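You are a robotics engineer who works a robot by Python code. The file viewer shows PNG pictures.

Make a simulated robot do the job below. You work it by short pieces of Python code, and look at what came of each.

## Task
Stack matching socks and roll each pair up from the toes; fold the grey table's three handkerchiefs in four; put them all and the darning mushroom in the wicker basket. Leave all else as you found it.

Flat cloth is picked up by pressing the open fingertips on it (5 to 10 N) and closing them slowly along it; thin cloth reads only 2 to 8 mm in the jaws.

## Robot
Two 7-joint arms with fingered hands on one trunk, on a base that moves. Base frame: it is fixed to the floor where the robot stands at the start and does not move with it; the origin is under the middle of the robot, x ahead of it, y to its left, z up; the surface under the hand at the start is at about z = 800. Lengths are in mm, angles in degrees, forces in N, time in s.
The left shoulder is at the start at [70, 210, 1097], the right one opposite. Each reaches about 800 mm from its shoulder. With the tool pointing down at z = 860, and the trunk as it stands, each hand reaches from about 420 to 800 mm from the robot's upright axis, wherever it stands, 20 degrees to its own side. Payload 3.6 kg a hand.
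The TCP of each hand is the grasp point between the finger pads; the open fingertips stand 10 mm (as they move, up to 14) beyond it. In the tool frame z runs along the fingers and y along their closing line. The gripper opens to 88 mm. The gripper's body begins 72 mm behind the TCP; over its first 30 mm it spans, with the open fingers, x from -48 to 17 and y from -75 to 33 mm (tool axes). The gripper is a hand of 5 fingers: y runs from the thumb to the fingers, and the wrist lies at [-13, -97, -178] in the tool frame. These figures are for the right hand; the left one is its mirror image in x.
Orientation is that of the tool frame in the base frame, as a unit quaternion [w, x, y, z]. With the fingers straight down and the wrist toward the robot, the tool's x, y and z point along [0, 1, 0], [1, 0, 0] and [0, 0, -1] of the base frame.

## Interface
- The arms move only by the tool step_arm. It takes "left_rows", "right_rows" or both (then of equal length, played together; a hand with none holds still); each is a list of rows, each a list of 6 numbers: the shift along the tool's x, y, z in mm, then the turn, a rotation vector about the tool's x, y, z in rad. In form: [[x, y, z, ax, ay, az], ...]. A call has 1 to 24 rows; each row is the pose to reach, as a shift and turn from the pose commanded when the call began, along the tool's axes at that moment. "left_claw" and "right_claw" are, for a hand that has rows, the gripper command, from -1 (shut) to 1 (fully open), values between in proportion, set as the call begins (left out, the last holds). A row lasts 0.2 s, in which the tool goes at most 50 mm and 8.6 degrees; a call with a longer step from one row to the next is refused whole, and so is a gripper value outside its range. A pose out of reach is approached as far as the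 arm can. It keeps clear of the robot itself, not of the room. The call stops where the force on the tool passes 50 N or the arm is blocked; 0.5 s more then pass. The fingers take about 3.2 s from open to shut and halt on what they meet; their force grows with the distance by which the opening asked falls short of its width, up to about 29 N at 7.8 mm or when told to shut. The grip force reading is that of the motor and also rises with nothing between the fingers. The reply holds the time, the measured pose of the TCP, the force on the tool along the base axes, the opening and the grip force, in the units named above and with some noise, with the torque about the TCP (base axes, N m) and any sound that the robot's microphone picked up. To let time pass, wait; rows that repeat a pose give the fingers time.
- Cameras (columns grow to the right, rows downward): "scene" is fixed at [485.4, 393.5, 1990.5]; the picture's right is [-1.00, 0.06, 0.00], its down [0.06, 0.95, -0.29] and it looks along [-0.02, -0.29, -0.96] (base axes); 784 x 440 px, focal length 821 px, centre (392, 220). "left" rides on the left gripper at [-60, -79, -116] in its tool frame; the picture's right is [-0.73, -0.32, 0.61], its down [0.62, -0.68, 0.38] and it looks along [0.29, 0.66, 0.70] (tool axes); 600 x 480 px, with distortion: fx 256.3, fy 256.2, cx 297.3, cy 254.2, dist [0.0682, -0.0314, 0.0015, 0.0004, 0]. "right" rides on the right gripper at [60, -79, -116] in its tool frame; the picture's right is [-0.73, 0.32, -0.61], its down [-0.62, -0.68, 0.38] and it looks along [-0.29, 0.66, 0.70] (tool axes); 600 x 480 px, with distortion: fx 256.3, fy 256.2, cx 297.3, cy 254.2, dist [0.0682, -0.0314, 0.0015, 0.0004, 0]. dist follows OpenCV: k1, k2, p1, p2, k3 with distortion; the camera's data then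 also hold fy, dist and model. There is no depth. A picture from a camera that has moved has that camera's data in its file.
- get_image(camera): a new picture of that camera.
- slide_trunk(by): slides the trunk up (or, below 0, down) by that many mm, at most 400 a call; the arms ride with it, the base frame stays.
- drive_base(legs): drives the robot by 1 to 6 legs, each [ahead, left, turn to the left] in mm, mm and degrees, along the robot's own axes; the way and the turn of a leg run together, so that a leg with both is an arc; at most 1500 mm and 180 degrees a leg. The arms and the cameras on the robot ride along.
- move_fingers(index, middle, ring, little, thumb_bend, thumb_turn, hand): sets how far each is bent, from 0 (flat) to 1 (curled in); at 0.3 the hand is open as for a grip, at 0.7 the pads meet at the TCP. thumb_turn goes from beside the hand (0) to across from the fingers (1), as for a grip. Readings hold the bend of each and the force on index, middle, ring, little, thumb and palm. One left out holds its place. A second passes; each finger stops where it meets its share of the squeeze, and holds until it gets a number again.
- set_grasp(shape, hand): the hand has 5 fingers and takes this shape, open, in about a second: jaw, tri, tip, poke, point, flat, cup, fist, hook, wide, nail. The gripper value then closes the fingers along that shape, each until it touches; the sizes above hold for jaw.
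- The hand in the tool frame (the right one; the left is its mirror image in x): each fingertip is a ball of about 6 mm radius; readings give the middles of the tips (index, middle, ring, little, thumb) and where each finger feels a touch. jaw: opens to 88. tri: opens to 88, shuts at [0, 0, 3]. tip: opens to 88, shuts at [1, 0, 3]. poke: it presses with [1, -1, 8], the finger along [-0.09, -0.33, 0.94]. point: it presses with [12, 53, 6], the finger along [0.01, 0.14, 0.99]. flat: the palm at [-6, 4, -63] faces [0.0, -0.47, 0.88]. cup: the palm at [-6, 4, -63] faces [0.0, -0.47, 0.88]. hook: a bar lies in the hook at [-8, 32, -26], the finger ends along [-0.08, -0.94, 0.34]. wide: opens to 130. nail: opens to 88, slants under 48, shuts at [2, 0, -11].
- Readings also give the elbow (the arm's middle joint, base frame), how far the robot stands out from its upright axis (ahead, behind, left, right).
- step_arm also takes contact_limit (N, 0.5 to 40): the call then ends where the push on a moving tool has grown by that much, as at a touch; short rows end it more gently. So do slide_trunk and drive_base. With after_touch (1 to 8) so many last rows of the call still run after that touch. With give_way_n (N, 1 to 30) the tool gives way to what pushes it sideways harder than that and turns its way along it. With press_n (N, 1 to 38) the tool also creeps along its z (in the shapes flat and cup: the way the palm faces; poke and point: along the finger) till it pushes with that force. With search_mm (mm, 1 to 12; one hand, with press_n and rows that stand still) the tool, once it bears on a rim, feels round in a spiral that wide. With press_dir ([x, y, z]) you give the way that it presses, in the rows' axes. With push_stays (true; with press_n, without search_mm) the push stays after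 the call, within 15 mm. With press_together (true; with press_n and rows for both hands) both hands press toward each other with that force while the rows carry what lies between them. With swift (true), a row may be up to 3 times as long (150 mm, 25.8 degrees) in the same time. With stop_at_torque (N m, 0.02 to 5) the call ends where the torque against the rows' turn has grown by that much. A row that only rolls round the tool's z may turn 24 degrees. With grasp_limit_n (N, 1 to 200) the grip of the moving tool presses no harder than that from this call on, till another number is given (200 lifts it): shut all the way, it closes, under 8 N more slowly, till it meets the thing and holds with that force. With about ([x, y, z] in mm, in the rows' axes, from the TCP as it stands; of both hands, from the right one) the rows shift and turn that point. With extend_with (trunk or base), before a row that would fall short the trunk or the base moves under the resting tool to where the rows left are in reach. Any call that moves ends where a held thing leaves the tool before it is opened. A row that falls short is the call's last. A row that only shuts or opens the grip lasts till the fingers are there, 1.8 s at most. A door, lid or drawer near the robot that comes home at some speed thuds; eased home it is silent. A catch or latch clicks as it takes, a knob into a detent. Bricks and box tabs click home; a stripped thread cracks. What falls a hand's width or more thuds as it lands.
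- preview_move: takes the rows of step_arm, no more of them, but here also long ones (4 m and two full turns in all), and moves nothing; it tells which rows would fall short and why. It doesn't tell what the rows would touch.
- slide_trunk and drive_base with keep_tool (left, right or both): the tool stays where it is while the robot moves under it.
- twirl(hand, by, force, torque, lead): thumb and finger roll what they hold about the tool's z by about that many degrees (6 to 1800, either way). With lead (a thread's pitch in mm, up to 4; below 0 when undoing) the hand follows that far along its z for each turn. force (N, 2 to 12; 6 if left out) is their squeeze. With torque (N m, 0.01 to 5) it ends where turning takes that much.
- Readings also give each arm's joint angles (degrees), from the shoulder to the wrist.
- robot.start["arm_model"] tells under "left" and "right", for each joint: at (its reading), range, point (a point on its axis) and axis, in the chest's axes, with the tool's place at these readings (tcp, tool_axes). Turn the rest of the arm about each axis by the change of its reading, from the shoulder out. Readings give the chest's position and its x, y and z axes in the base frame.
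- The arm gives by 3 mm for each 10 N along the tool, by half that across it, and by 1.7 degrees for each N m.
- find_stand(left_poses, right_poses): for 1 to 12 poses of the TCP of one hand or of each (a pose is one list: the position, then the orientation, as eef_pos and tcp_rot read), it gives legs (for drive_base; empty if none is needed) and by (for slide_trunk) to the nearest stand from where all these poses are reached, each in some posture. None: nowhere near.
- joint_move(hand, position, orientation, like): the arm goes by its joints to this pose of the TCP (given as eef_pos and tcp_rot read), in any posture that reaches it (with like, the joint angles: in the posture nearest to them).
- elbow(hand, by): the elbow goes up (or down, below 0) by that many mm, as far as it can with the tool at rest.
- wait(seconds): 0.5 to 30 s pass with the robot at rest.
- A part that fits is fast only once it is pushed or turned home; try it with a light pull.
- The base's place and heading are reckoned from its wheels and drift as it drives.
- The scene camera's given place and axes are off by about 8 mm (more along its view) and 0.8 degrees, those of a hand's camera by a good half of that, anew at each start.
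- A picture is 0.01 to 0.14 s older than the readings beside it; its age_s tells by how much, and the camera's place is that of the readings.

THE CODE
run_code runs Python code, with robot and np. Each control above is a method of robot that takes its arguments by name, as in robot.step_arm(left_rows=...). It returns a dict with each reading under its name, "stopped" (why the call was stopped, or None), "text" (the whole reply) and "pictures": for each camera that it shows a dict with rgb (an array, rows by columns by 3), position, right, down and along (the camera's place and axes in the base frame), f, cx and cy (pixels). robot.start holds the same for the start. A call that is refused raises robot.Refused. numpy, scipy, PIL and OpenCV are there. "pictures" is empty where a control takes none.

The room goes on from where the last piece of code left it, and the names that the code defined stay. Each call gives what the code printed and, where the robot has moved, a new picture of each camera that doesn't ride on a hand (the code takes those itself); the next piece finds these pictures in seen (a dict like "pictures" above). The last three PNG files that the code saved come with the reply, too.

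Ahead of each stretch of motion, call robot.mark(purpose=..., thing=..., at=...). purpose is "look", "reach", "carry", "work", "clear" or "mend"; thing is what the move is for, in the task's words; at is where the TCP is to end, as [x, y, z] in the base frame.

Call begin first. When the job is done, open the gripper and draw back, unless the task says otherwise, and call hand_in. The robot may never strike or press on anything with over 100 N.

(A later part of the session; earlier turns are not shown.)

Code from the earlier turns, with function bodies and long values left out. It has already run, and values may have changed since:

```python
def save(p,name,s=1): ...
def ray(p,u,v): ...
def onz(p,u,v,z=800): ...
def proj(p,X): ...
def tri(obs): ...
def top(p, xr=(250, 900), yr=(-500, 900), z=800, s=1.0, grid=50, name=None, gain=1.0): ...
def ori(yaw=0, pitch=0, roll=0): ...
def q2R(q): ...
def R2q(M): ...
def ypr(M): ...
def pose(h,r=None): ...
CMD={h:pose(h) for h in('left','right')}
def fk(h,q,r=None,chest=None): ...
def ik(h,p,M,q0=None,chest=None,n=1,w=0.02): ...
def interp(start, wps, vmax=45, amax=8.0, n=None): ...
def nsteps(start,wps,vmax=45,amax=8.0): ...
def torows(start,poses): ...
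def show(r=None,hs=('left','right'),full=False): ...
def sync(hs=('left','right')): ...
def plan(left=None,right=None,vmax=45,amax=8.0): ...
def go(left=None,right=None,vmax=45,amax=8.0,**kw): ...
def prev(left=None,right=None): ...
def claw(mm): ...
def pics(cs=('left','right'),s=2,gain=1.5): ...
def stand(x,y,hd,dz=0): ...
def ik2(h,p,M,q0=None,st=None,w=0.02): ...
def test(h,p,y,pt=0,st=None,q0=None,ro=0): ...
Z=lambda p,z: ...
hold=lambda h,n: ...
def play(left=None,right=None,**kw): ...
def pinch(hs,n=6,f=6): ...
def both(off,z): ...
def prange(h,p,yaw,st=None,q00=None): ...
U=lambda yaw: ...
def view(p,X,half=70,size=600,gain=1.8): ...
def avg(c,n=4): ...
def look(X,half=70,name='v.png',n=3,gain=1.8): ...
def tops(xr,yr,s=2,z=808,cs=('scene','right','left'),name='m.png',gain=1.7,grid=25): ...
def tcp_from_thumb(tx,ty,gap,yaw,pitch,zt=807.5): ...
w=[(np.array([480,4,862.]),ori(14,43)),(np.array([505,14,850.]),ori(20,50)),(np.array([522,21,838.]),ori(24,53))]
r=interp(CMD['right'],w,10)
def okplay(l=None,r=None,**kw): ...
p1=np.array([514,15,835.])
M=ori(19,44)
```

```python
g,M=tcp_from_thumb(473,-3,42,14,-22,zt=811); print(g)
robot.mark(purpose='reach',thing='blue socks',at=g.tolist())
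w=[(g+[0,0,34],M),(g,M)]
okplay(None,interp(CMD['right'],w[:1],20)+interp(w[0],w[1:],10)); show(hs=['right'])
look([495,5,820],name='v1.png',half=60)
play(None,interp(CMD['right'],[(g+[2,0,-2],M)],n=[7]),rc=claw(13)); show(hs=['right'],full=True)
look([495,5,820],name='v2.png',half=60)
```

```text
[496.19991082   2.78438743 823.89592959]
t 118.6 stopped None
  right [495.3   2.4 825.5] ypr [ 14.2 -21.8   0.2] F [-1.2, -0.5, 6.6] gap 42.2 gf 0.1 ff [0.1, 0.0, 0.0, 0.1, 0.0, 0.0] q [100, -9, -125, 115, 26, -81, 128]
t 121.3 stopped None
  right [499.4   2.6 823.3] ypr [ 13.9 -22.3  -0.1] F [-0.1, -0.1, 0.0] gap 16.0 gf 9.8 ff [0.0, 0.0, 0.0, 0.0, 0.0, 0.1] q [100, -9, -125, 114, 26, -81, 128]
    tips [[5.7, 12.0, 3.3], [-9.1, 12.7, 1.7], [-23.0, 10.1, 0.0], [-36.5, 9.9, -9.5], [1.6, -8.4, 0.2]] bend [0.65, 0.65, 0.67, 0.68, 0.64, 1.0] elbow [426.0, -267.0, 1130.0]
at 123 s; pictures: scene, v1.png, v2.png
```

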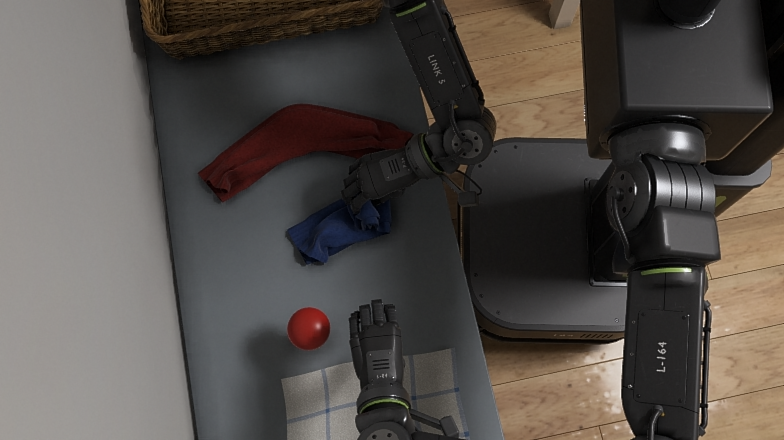

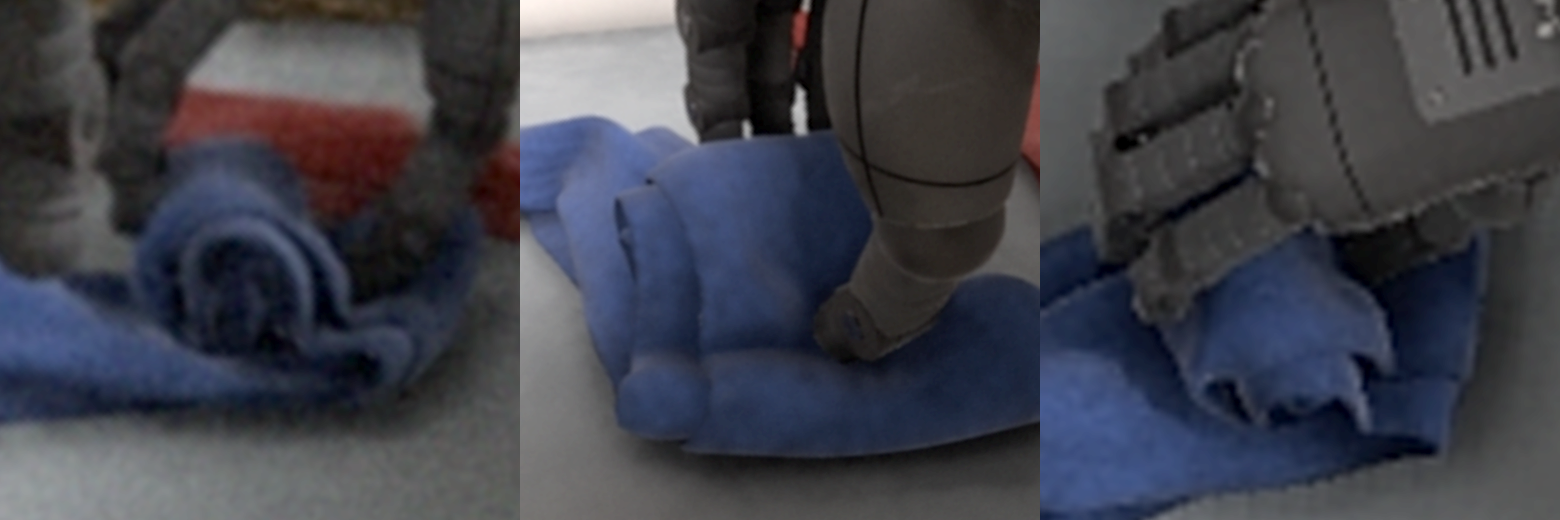

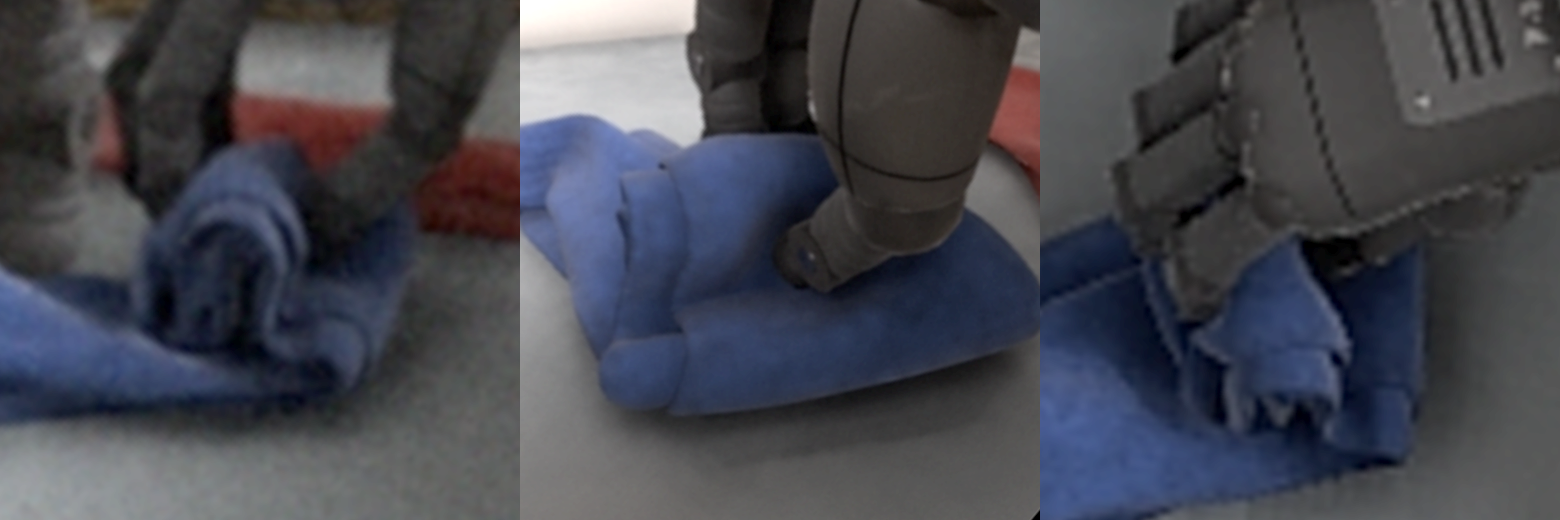

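```python
robot.mark(purpose='work',thing='blue socks',at=[492,6,838])
w=[(np.array([496,3,842.]),ori(15,-5)),(np.array([486,4,852.]),ori(17,28)),(np.array([486,6,848.]),ori(18,50)),(np.array([494,9,838.]),ori(18,52))]
okplay(None,interp(CMD['right'],w,10,7)); show(hs=['right'])
look([490,5,825],name='v1.png',half=60)
```

```text
t 126.2 stopped None
  right [494.2   9.4 837.4] ypr [17.7 52.  -0.4] F [-0.2, -0.7, -0.1] gap 11.0 gf 1.3 ff [0.0, 0.1, 0.1, 0.0, 0.0, 0.1] q [97, -20, -121, 52, 127, -80, 40]
at 126 s; pictures: scene, v1.png
```

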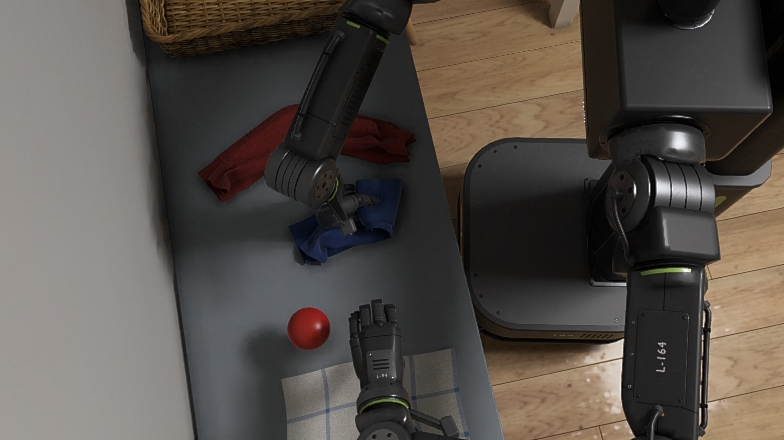

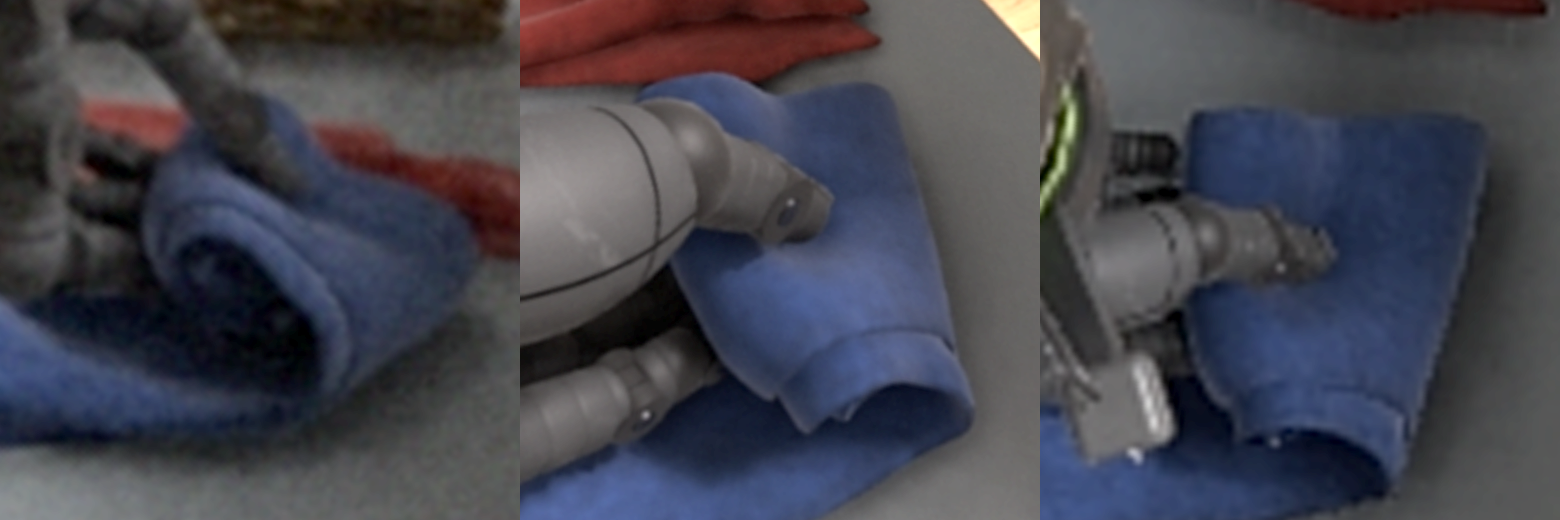

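```python
p1=np.array([491,8,831.]); M=ori(18,50)
okplay(None,interp(CMD['right'],[(p1,M)],7))
robot.mark(purpose='clear',thing='blue socks',at=(Z(p1,880)).tolist())
play(None,interp(CMD['right'],[(p1+[3,1,5],ori(18,46))],n=[4]),rc=claw(26))
okplay(None,interp(CMD['right'],[(p1-16*M[:,2]+[0,0,14],ori(18,36)),(Z(p1,880)+[-15,-3,0],ori(14,8))],12),rc=claw(40)); show(hs=['right'])
look([485,5,820],name='v1.png',half=70)
tops((420,680),(-100,130),s=2.3,grid=25,z=815)
```

```text
t 130.5 stopped None
  right [476.3   4.9 879.7] ypr [13.6  7.9  0. ] F [0.1, -0.5, 0.1] gap 39.1 gf 0.1 ff [0.0, 0.1, 0.0, 0.1, 0.1, 0.0] q [104, -1, -106, 106, 68, -72, 96]
at 130 s; pictures: scene, v1.png, m.png
```

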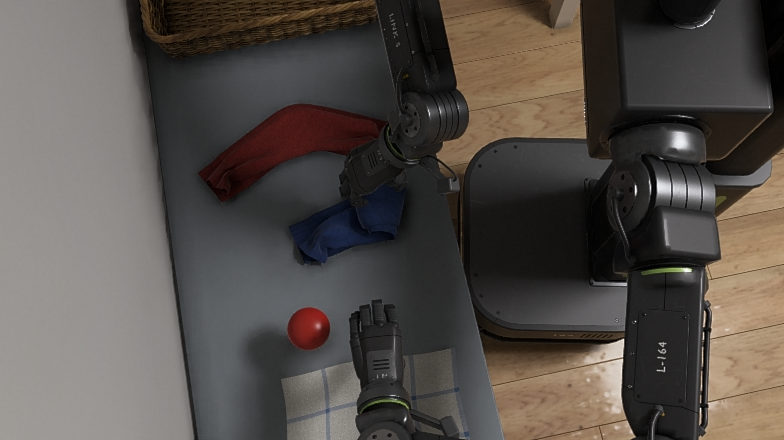

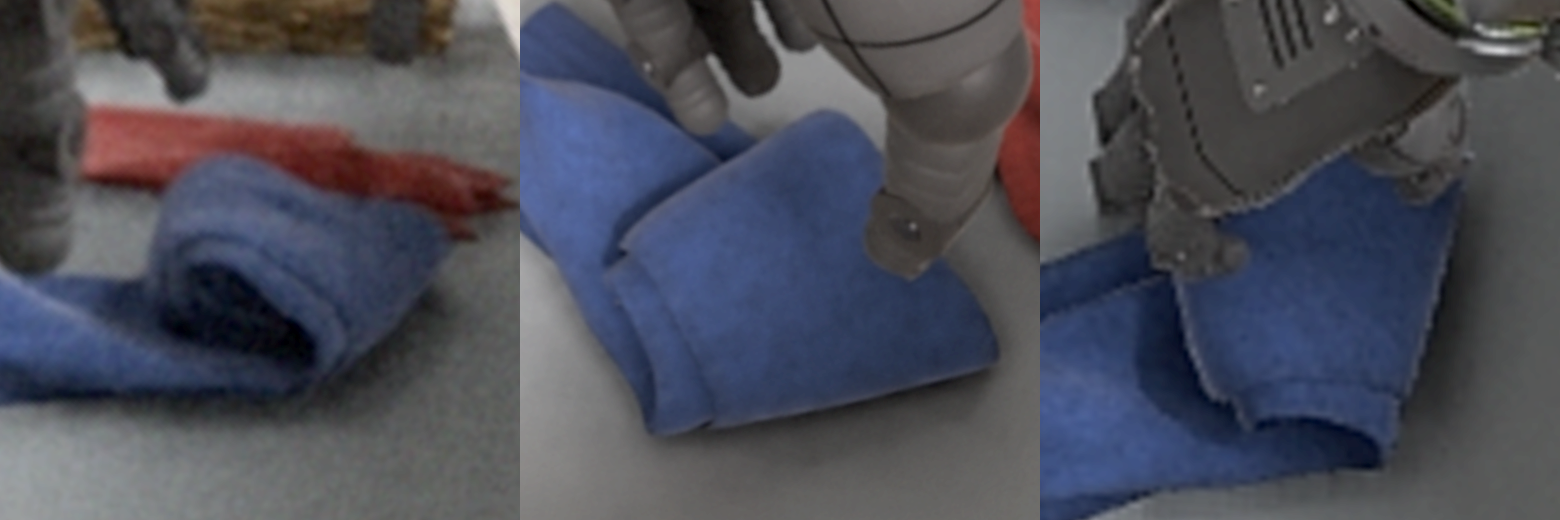

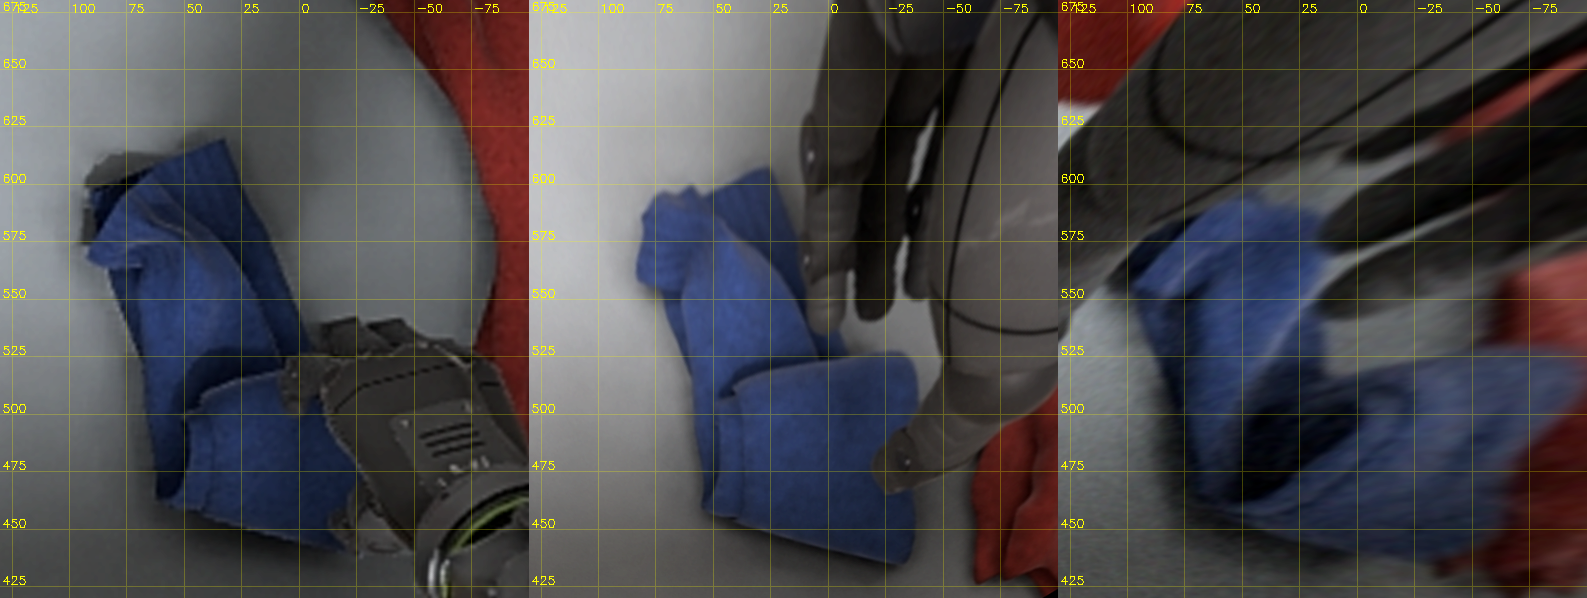

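```python
g,M=tcp_from_thumb(436,14,40,6,-13,zt=808); print(g)
robot.mark(purpose='reach',thing='blue socks',at=g.tolist())
w=[(g+[0,0,34],M),(g,M)]
okplay(None,interp(CMD['right'],w[:1],20)+interp(w[0],w[1:],10)); show(hs=['right'])
play(None,interp(CMD['right'],[(g+[13,1,0],M)],n=[7])+[(g+[13,1,0],M)],rc=-1,grasp_limit_n=8); show(hs=['right'],full=True)
look([475,10,820],name='v1.png',half=60)
robot.mark(purpose='work',thing='blue socks',at=[525,36,840])
w=[(np.array([470,17,842.]),ori(8,2)),(np.array([466,19,866.]),ori(13,22)),(np.array([470,22,872.]),ori(17,38))]
okplay(None,interp(CMD['right'],w,12,7)); show(hs=['right'])
look([485,20,835],name='v2.png',half=70)
```

```text
[460.52368521  16.57754318 816.77183761]
t 132.2 stopped None
  right [460.6  16.9 818.4] ypr [  6.1 -12.8  -0.1] F [0.1, 0.1, 3.0] gap 39.1 gf 0.1 ff [0.0, 0.1, 0.1, 0.0, 0.1, 0.0] q [104, -17, -122, 112, 45, -81, 133]
t 134.2 stopped None
  right [473.1  17.9 820.2] ypr [  5.9 -13.3   0.4] F [0.3, -0.2, 8.3] gap 3.4 gf 8.2 ff [0.0, 0.0, 0.0, 0.0, 0.0, 0.0] q [102, -15, -121, 110, 43, -81, 130]
    tips [[4.9, 8.7, 3.7], [-8.9, 10.7, 3.1], [-24.3, 3.4, 0.5], [-36.3, 4.1, -9.7], [0.8, -8.2, 2.4]] bend [0.65, 0.66, 0.71, 0.71, 0.69, 1.0] elbow [418.0, -236.0, 1142.0]
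t 136.8 stopped None
  right [470.4  21.4 873. ] ypr [16.9 38.1 -0.4] F [-0.5, -0.5, -0.3] gap 1.9 gf 7.8 ff [0.0, 0.0, 0.0, 0.0, 0.0, 0.1] q [95, -9, -100, 77, 98, -81, 63]
at 138 s; pictures: scene, v1.png, v2.png
```

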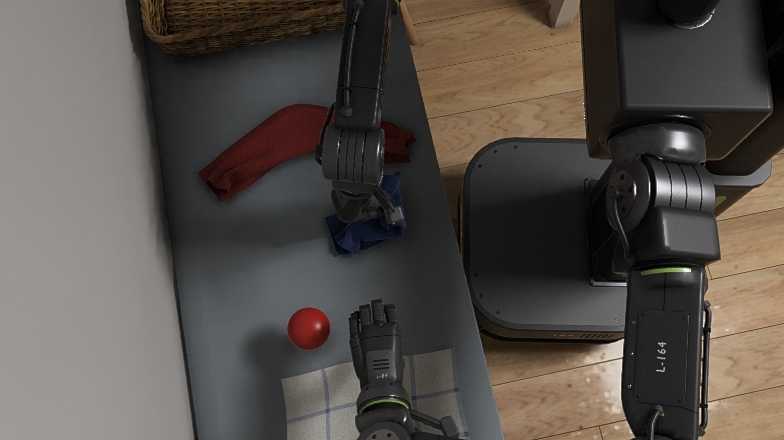

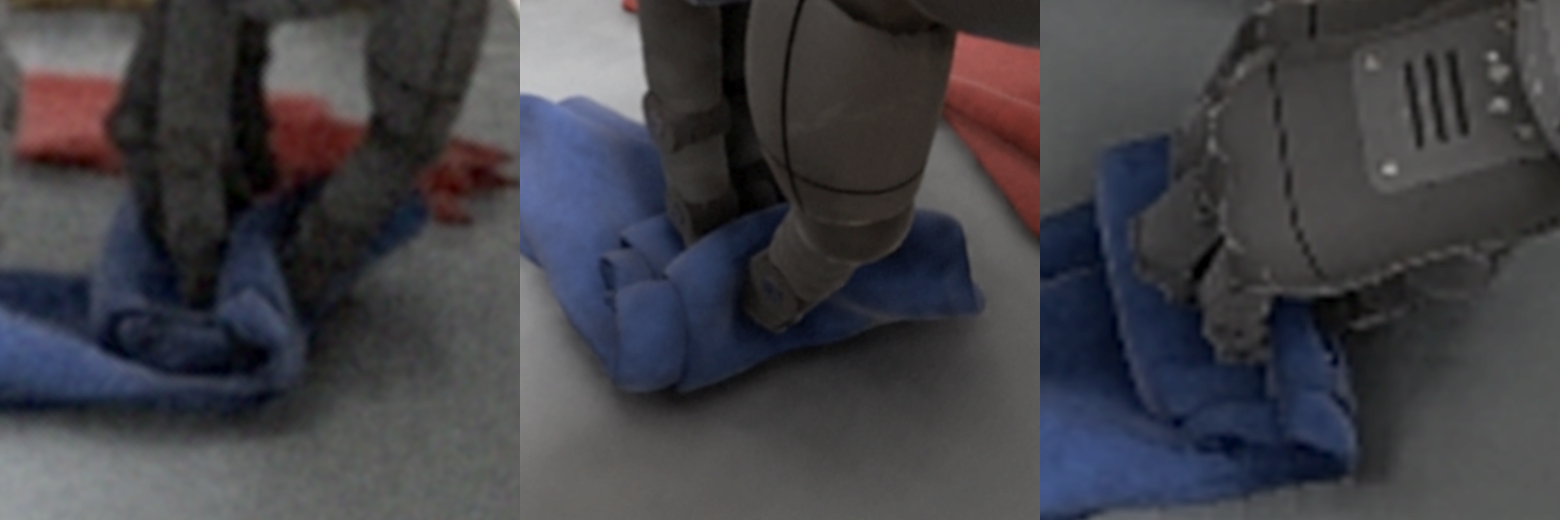

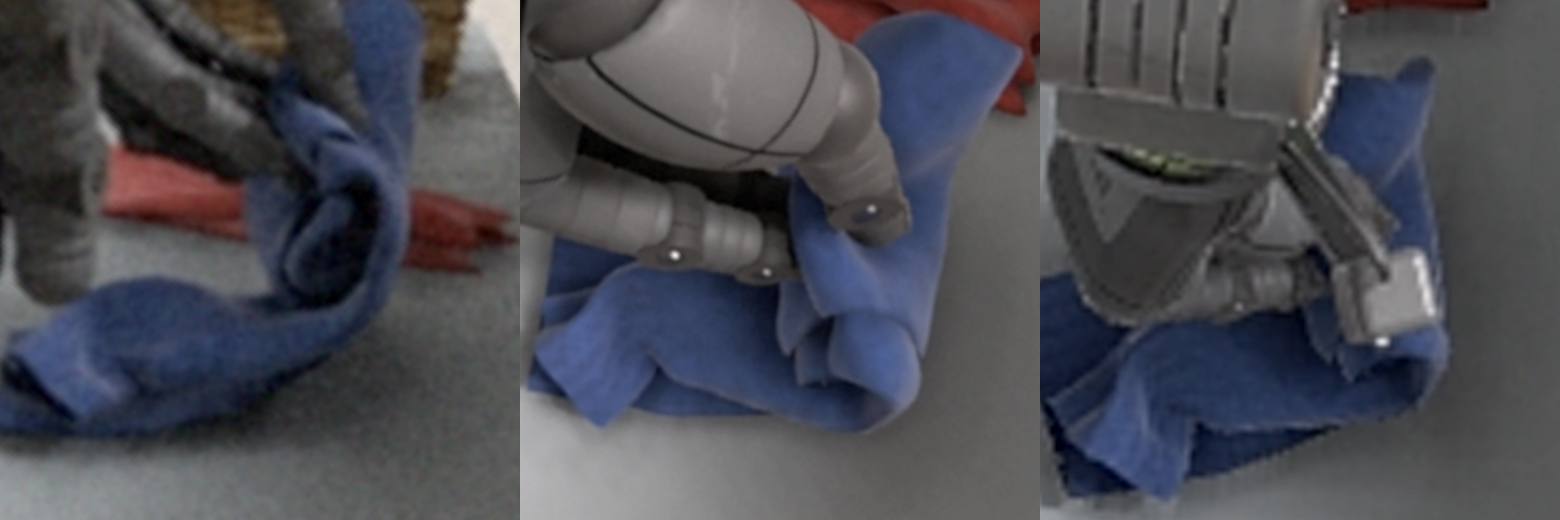

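```python
w=[(np.array([480,25,856.]),ori(18,44)),(np.array([498,31,847.]),ori(18,45)),(np.array([511,34,841.]),ori(18,44))]
okplay(None,interp(CMD['right'],w,9,7)); show(hs=['right'])
look([495,25,825],name='v1.png',half=70)
```

```text
t 139.7 stopped None
  right [511.2  35.1 840.7] ypr [18.3 44.5  0.2] F [-0.6, -0.4, 0.2] gap 1.9 gf 8.2 ff [0.1, 0.0, 0.0, 0.0, 0.0, 0.0] q [93, -21, -110, 50, 112, -81, 44]
at 140 s; pictures: scene, v1.png
```

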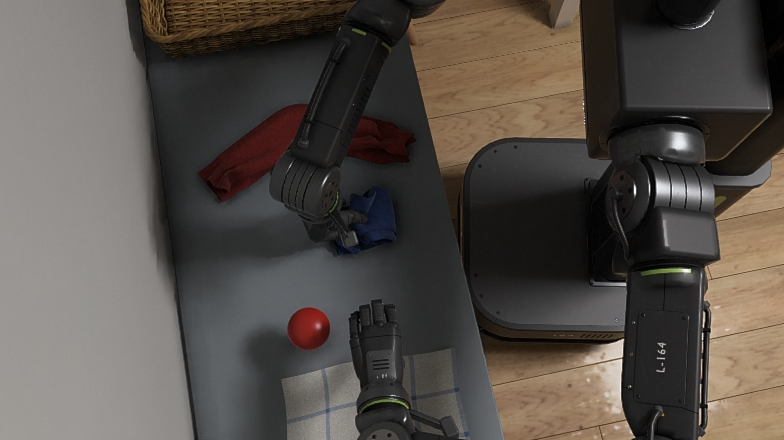

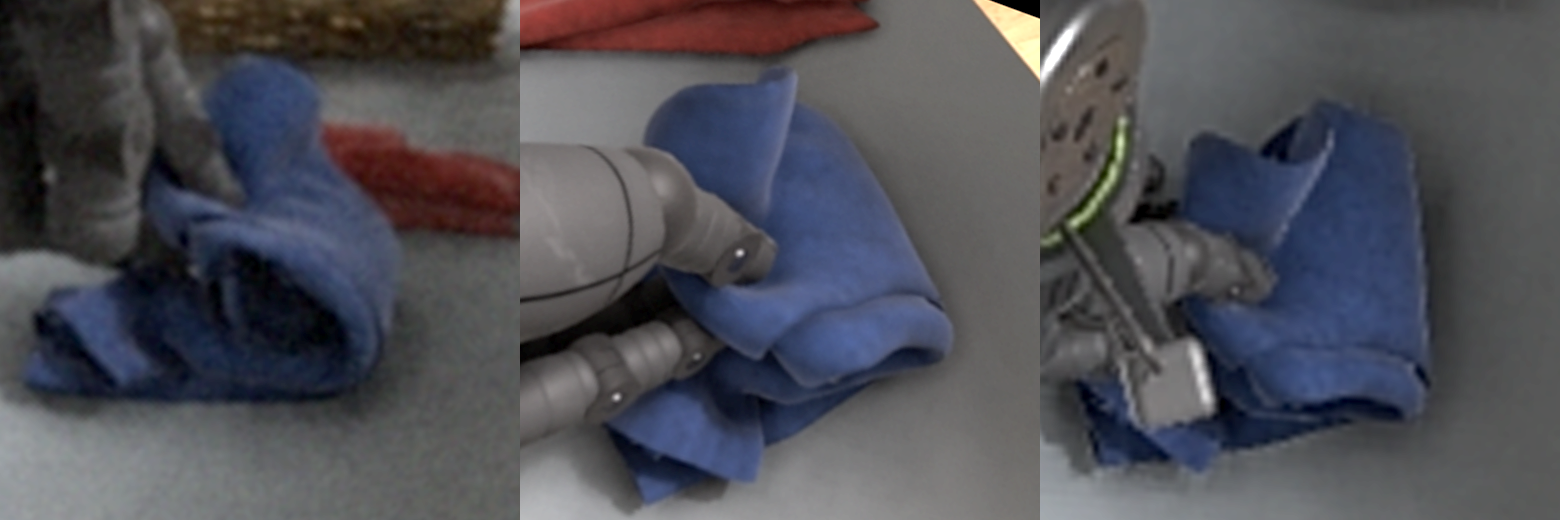

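```python
p1=np.array([514,35,836.]); M=ori(18,42)
okplay(None,interp(CMD['right'],[(p1,M)],7))
robot.mark(purpose='clear',thing='blue socks',at=(Z(p1,885)).tolist())
play(None,interp(CMD['right'],[(p1+[2,1,6],ori(18,38))],n=[4]),rc=claw(24))
okplay(None,interp(CMD['right'],[(p1-14*M[:,2]+[0,0,16],ori(17,30)),(Z(p1,885)+[-20,-5,0],ori(12,6))],12),rc=claw(52)); show(hs=['right'])
look([500,25,820],name='v1.png',half=70)
tops((420,620),(-60,130),s=2.7,grid=25,z=818)
```

```text
t 143.6 stopped None
  right [494.4  30.4 885.6] ypr [11.9  5.6 -0.1] F [-0.1, -0.4, -0.2] gap 50.9 gf 0.0 ff [0.1, 0.0, 0.0, 0.1, 0.0, 0.0] q [99, -5, -102, 100, 65, -76, 94]
at 144 s; pictures: scene, v1.png, m.png
```

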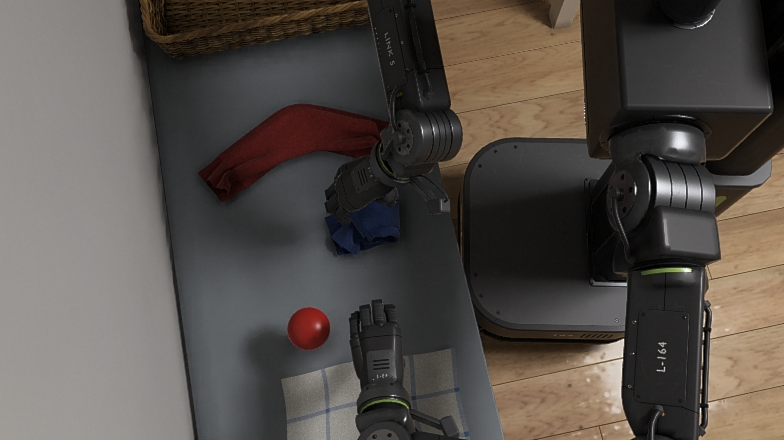

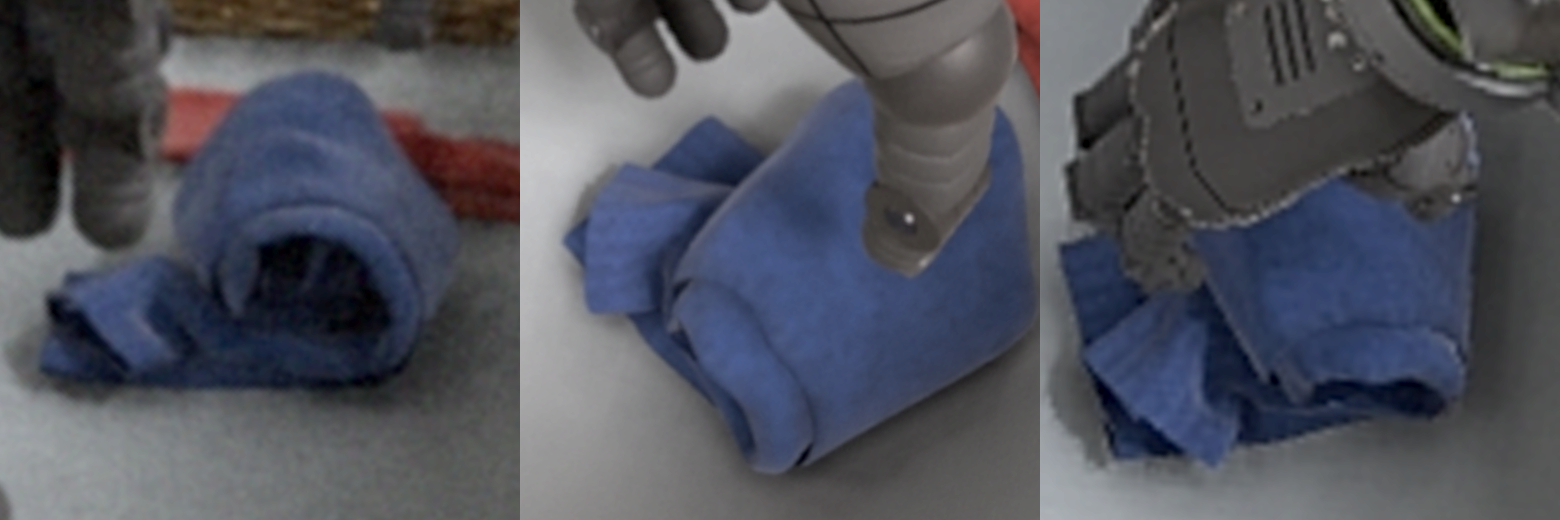

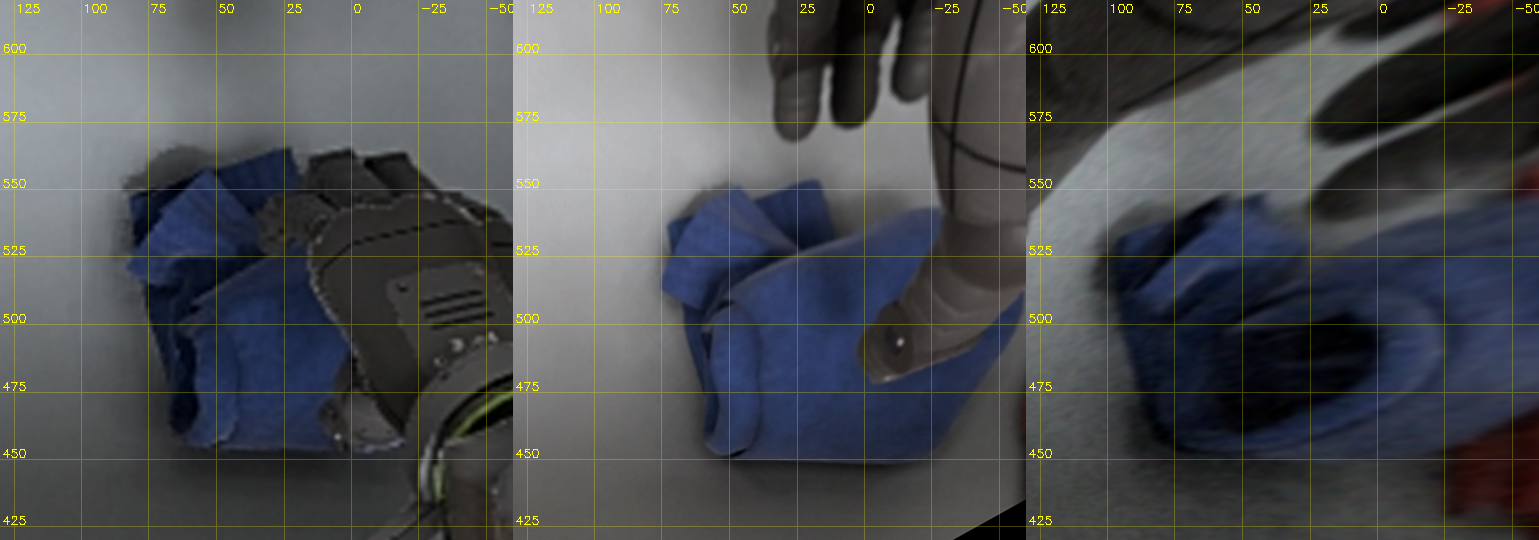

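```python
g,M=tcp_from_thumb(443,24,46,10,-13,zt=809); print(g)
robot.mark(purpose='reach',thing='blue socks',at=g.tolist())
g=g+[0,0,2]
w=[(g+[0,0,40],M),(g,M)]
okplay(None,interp(CMD['right'],w[:1],20)+interp(w[0],w[1:],10),rc=claw(46)); show(hs=['right'])
play(None,interp(CMD['right'],[(g+[10,1,1],M)],n=[7])+[(g+[10,1,1],M)],rc=claw(8),grasp_limit_n=7); show(hs=['right'],full=True)
look([485,25,820],name='v1.png',half=60)
robot.mark(purpose='work',thing='blue socks',at=[505,34,840])
w=[(np.array([478,29,840.]),ori(12,4)),(np.array([476,29,856.]),ori(14,26)),(np.array([482,30,856.]),ori(15,44))]
okplay(None,interp(CMD['right'],w,12,7)); show(hs=['right'])
look([485,28,830],name='v2.png',half=70)
```

```text
[470.162848    28.78954298 818.44669077]
t 145.5 stopped None
  right [469.8  28.9 820.6] ypr [  9.9 -12.6   0.1] F [0.1, -0.3, 1.2] gap 46.4 gf 0.0 ff [0.1, 0.1, 0.0, 0.0, 0.0, 0.0] q [99, -14, -119, 110, 40, -80, 125]
t 147.8 stopped None
  right [479.6  29.3 822.3] ypr [ 10.  -13.1  -0.1] F [-1.2, -0.2, 3.5] gap 9.5 gf 6.3 ff [0.0, 0.0, 0.0, 0.1, 0.0, 0.0] q [98, -12, -118, 108, 39, -80, 122]
    tips [[4.3, 10.3, 4.5], [-9.7, 11.3, 2.3], [-23.0, 6.3, 1.3], [-36.6, 5.8, -10.4], [0.1, -11.8, 1.3]] bend [0.66, 0.66, 0.69, 0.71, 0.65, 1.0] elbow [423.0, -248.0, 1124.0]
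t 150.4 stopped None
  right [482.4  30.3 856.9] ypr [15.  43.8  0.2] F [-0.7, -0.5, 0.0] gap 4.9 gf 0.7 ff [0.0, 0.0, 0.1, 0.0, 0.0, 0.0] q [95, -15, -106, 65, 108, -80, 56]
at 150 s; pictures: scene, v1.png, v2.png
```

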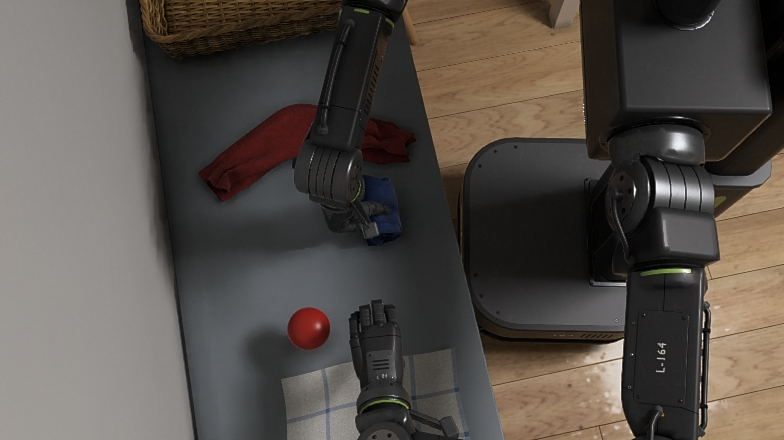

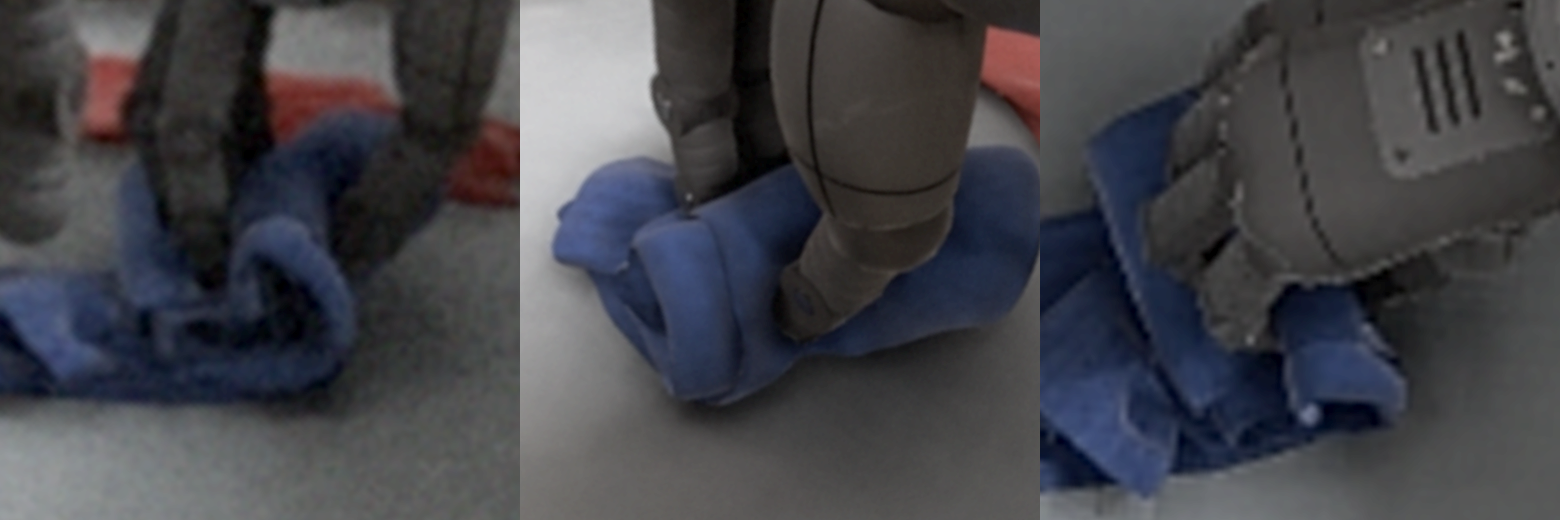

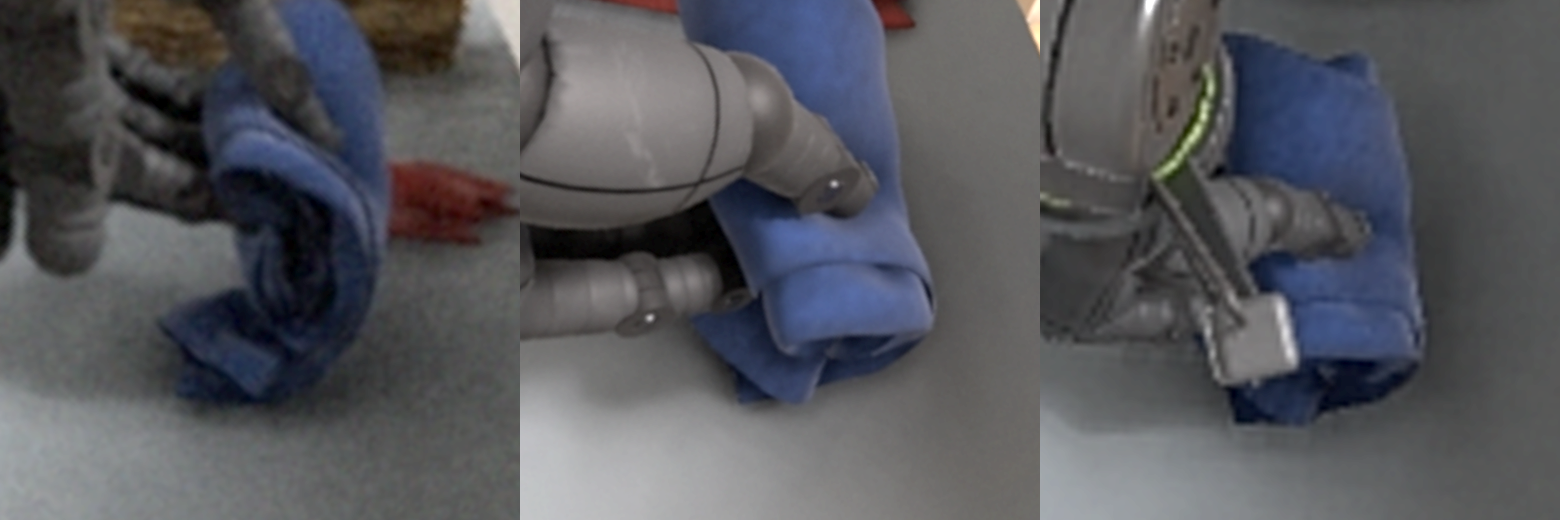

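```python
w=[(np.array([494,33,844.]),ori(15,47)),(np.array([510,36,832.]),ori(15,46))]
okplay(None,interp(CMD['right'],w,8,7)); show(hs=['right'])
look([495,28,825],name='v1.png',half=70)
p1=np.array([510,36,832.]); M=ori(15,46)
robot.mark(purpose='clear',thing='blue socks',at=(Z(p1,885)).tolist())
play(None,interp(CMD['right'],[(p1+[3,1,4],ori(15,43))],n=[4]),rc=claw(26))
okplay(None,interp(CMD['right'],[(p1-18*M[:,2]+[0,0,12],ori(14,36)),(Z(p1,888)+[-5,-15,0],ori(8,12))],12),rc=claw(40)); show(hs=['right'])
look([495,28,820],name='v2.png',half=70)
tops((390,620),(-160,100),s=2.0,grid=25,z=810)
```

```text
t 152.1 stopped None
  right [509.6  36.6 831.6] ypr [14.9 46.2 -0.2] F [-0.8, -0.5, 0.1] gap 4.9 gf 0.4 ff [0.0, 0.0, 0.0, 0.0, 0.0, 0.0] q [92, -22, -113, 47, 115, -81, 45]
t 155.2 stopped None
  right [504.   20.6 888.1] ypr [ 8.1 11.8  0.4] F [0.1, -0.2, -0.4] gap 38.4 gf 0.1 ff [0.0, 0.1, 0.0, 0.0, 0.0, 0.0] q [99, -4, -101, 95, 72, -76, 90]
at 155 s; pictures: scene, v1.png, v2.png, m.png
```

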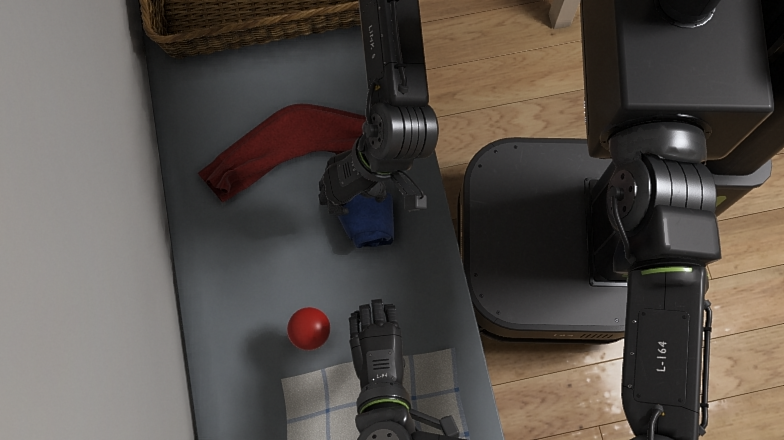

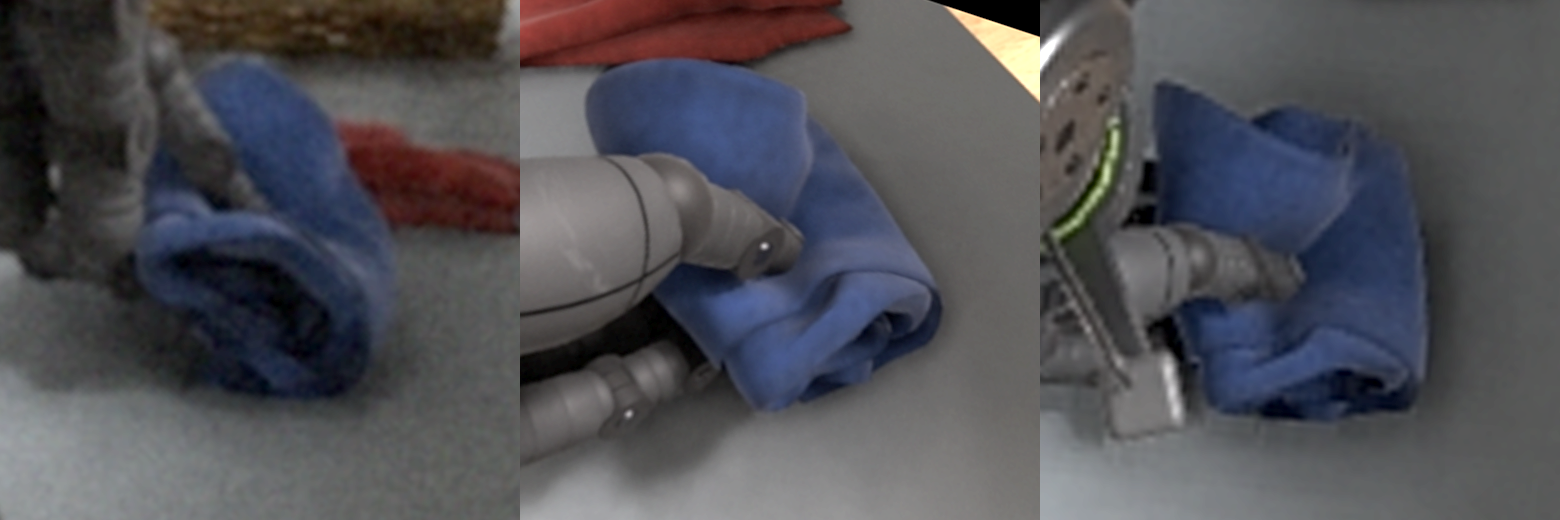

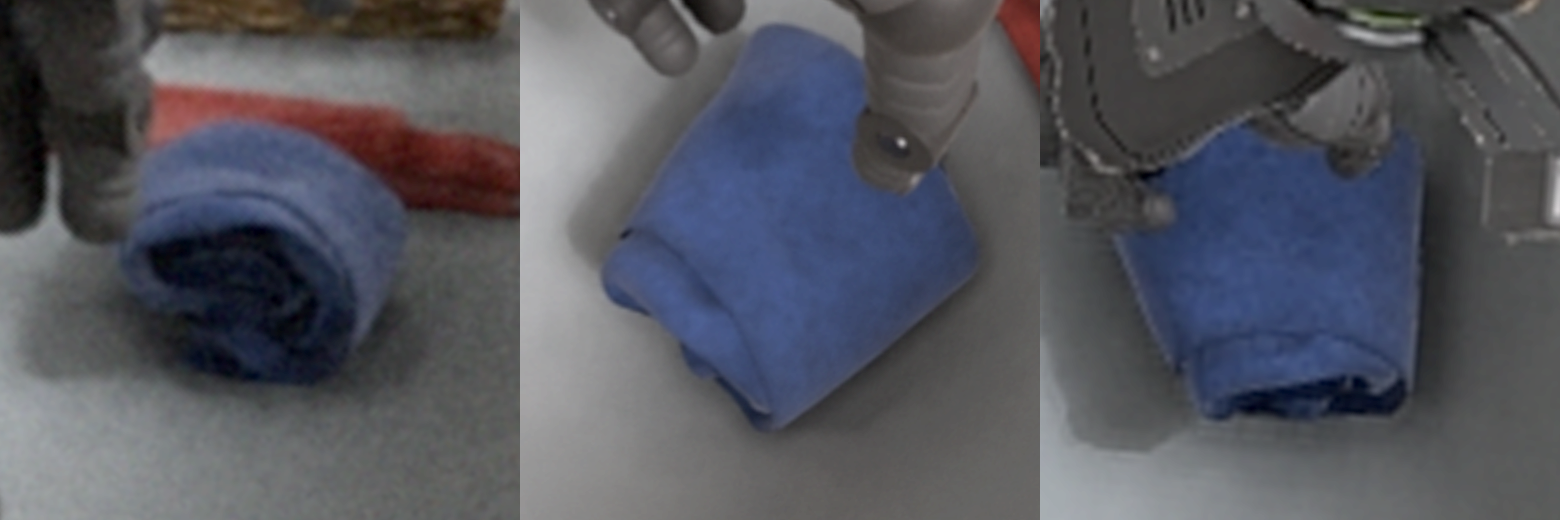

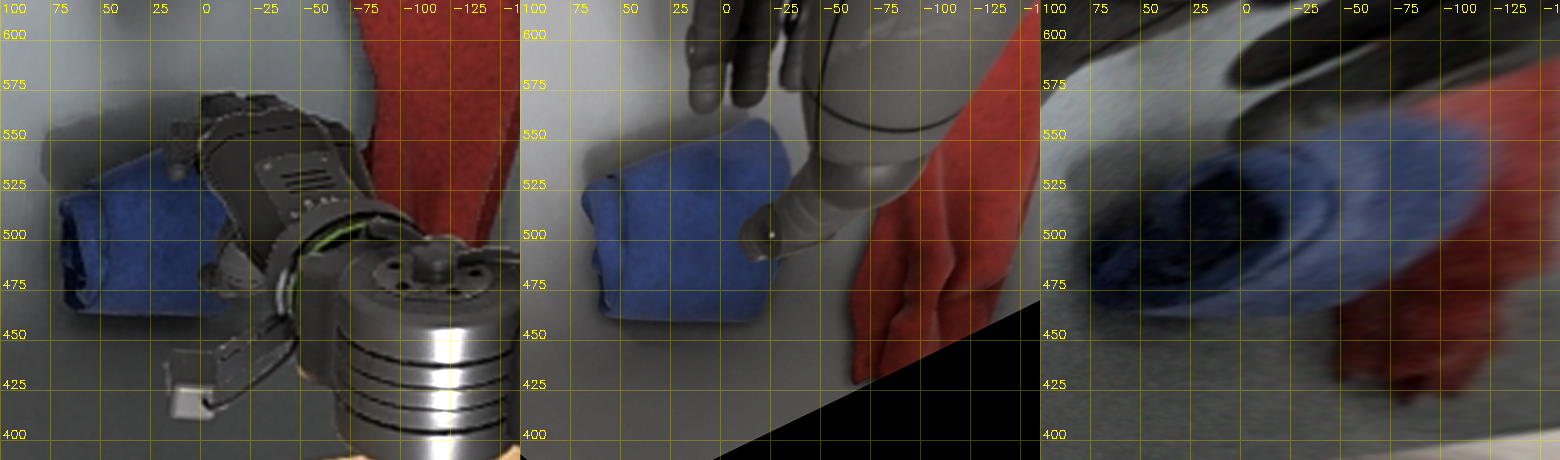

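```python
robot.mark(purpose='reach',thing='red socks',at=[466,-98,811])
tp=np.array([466,-96,0.])
okplay(None,interp(CMD['right'],[(np.array([480,-60,880.]),ori(-6,4)),(Z(tp,842),ori(-12,0))],25),rc=claw(33)); show(hs=['right'],full=True)
look([455,-95,810],name='v2.png',half=60)
tops((390,560),(-160,-30),s=3.8,grid=10,z=808,cs=('scene','right'))
```

```text
t 157.1 stopped None
  right [465.9 -96.9 843.1] ypr [-12.1   0.1  -0.3] F [0.1, -0.3, 0.2] gap 33.4 gf 0.1 ff [0.1, 0.0, 0.0, 0.1, 0.0, 0.0] q [113, 0, -122, 122, 62, -75, 136]
    tips [[5.0, 22.5, 3.8], [-9.9, 21.7, 3.0], [-24.0, 22.8, -0.2], [-36.5, 24.3, -10.1], [0.5, -22.3, 1.3]] bend [0.55, 0.55, 0.54, 0.55, 0.54, 1.0] elbow [413.0, -316.0, 1202.0]
at 157 s; pictures: scene, v2.png, m.png
```

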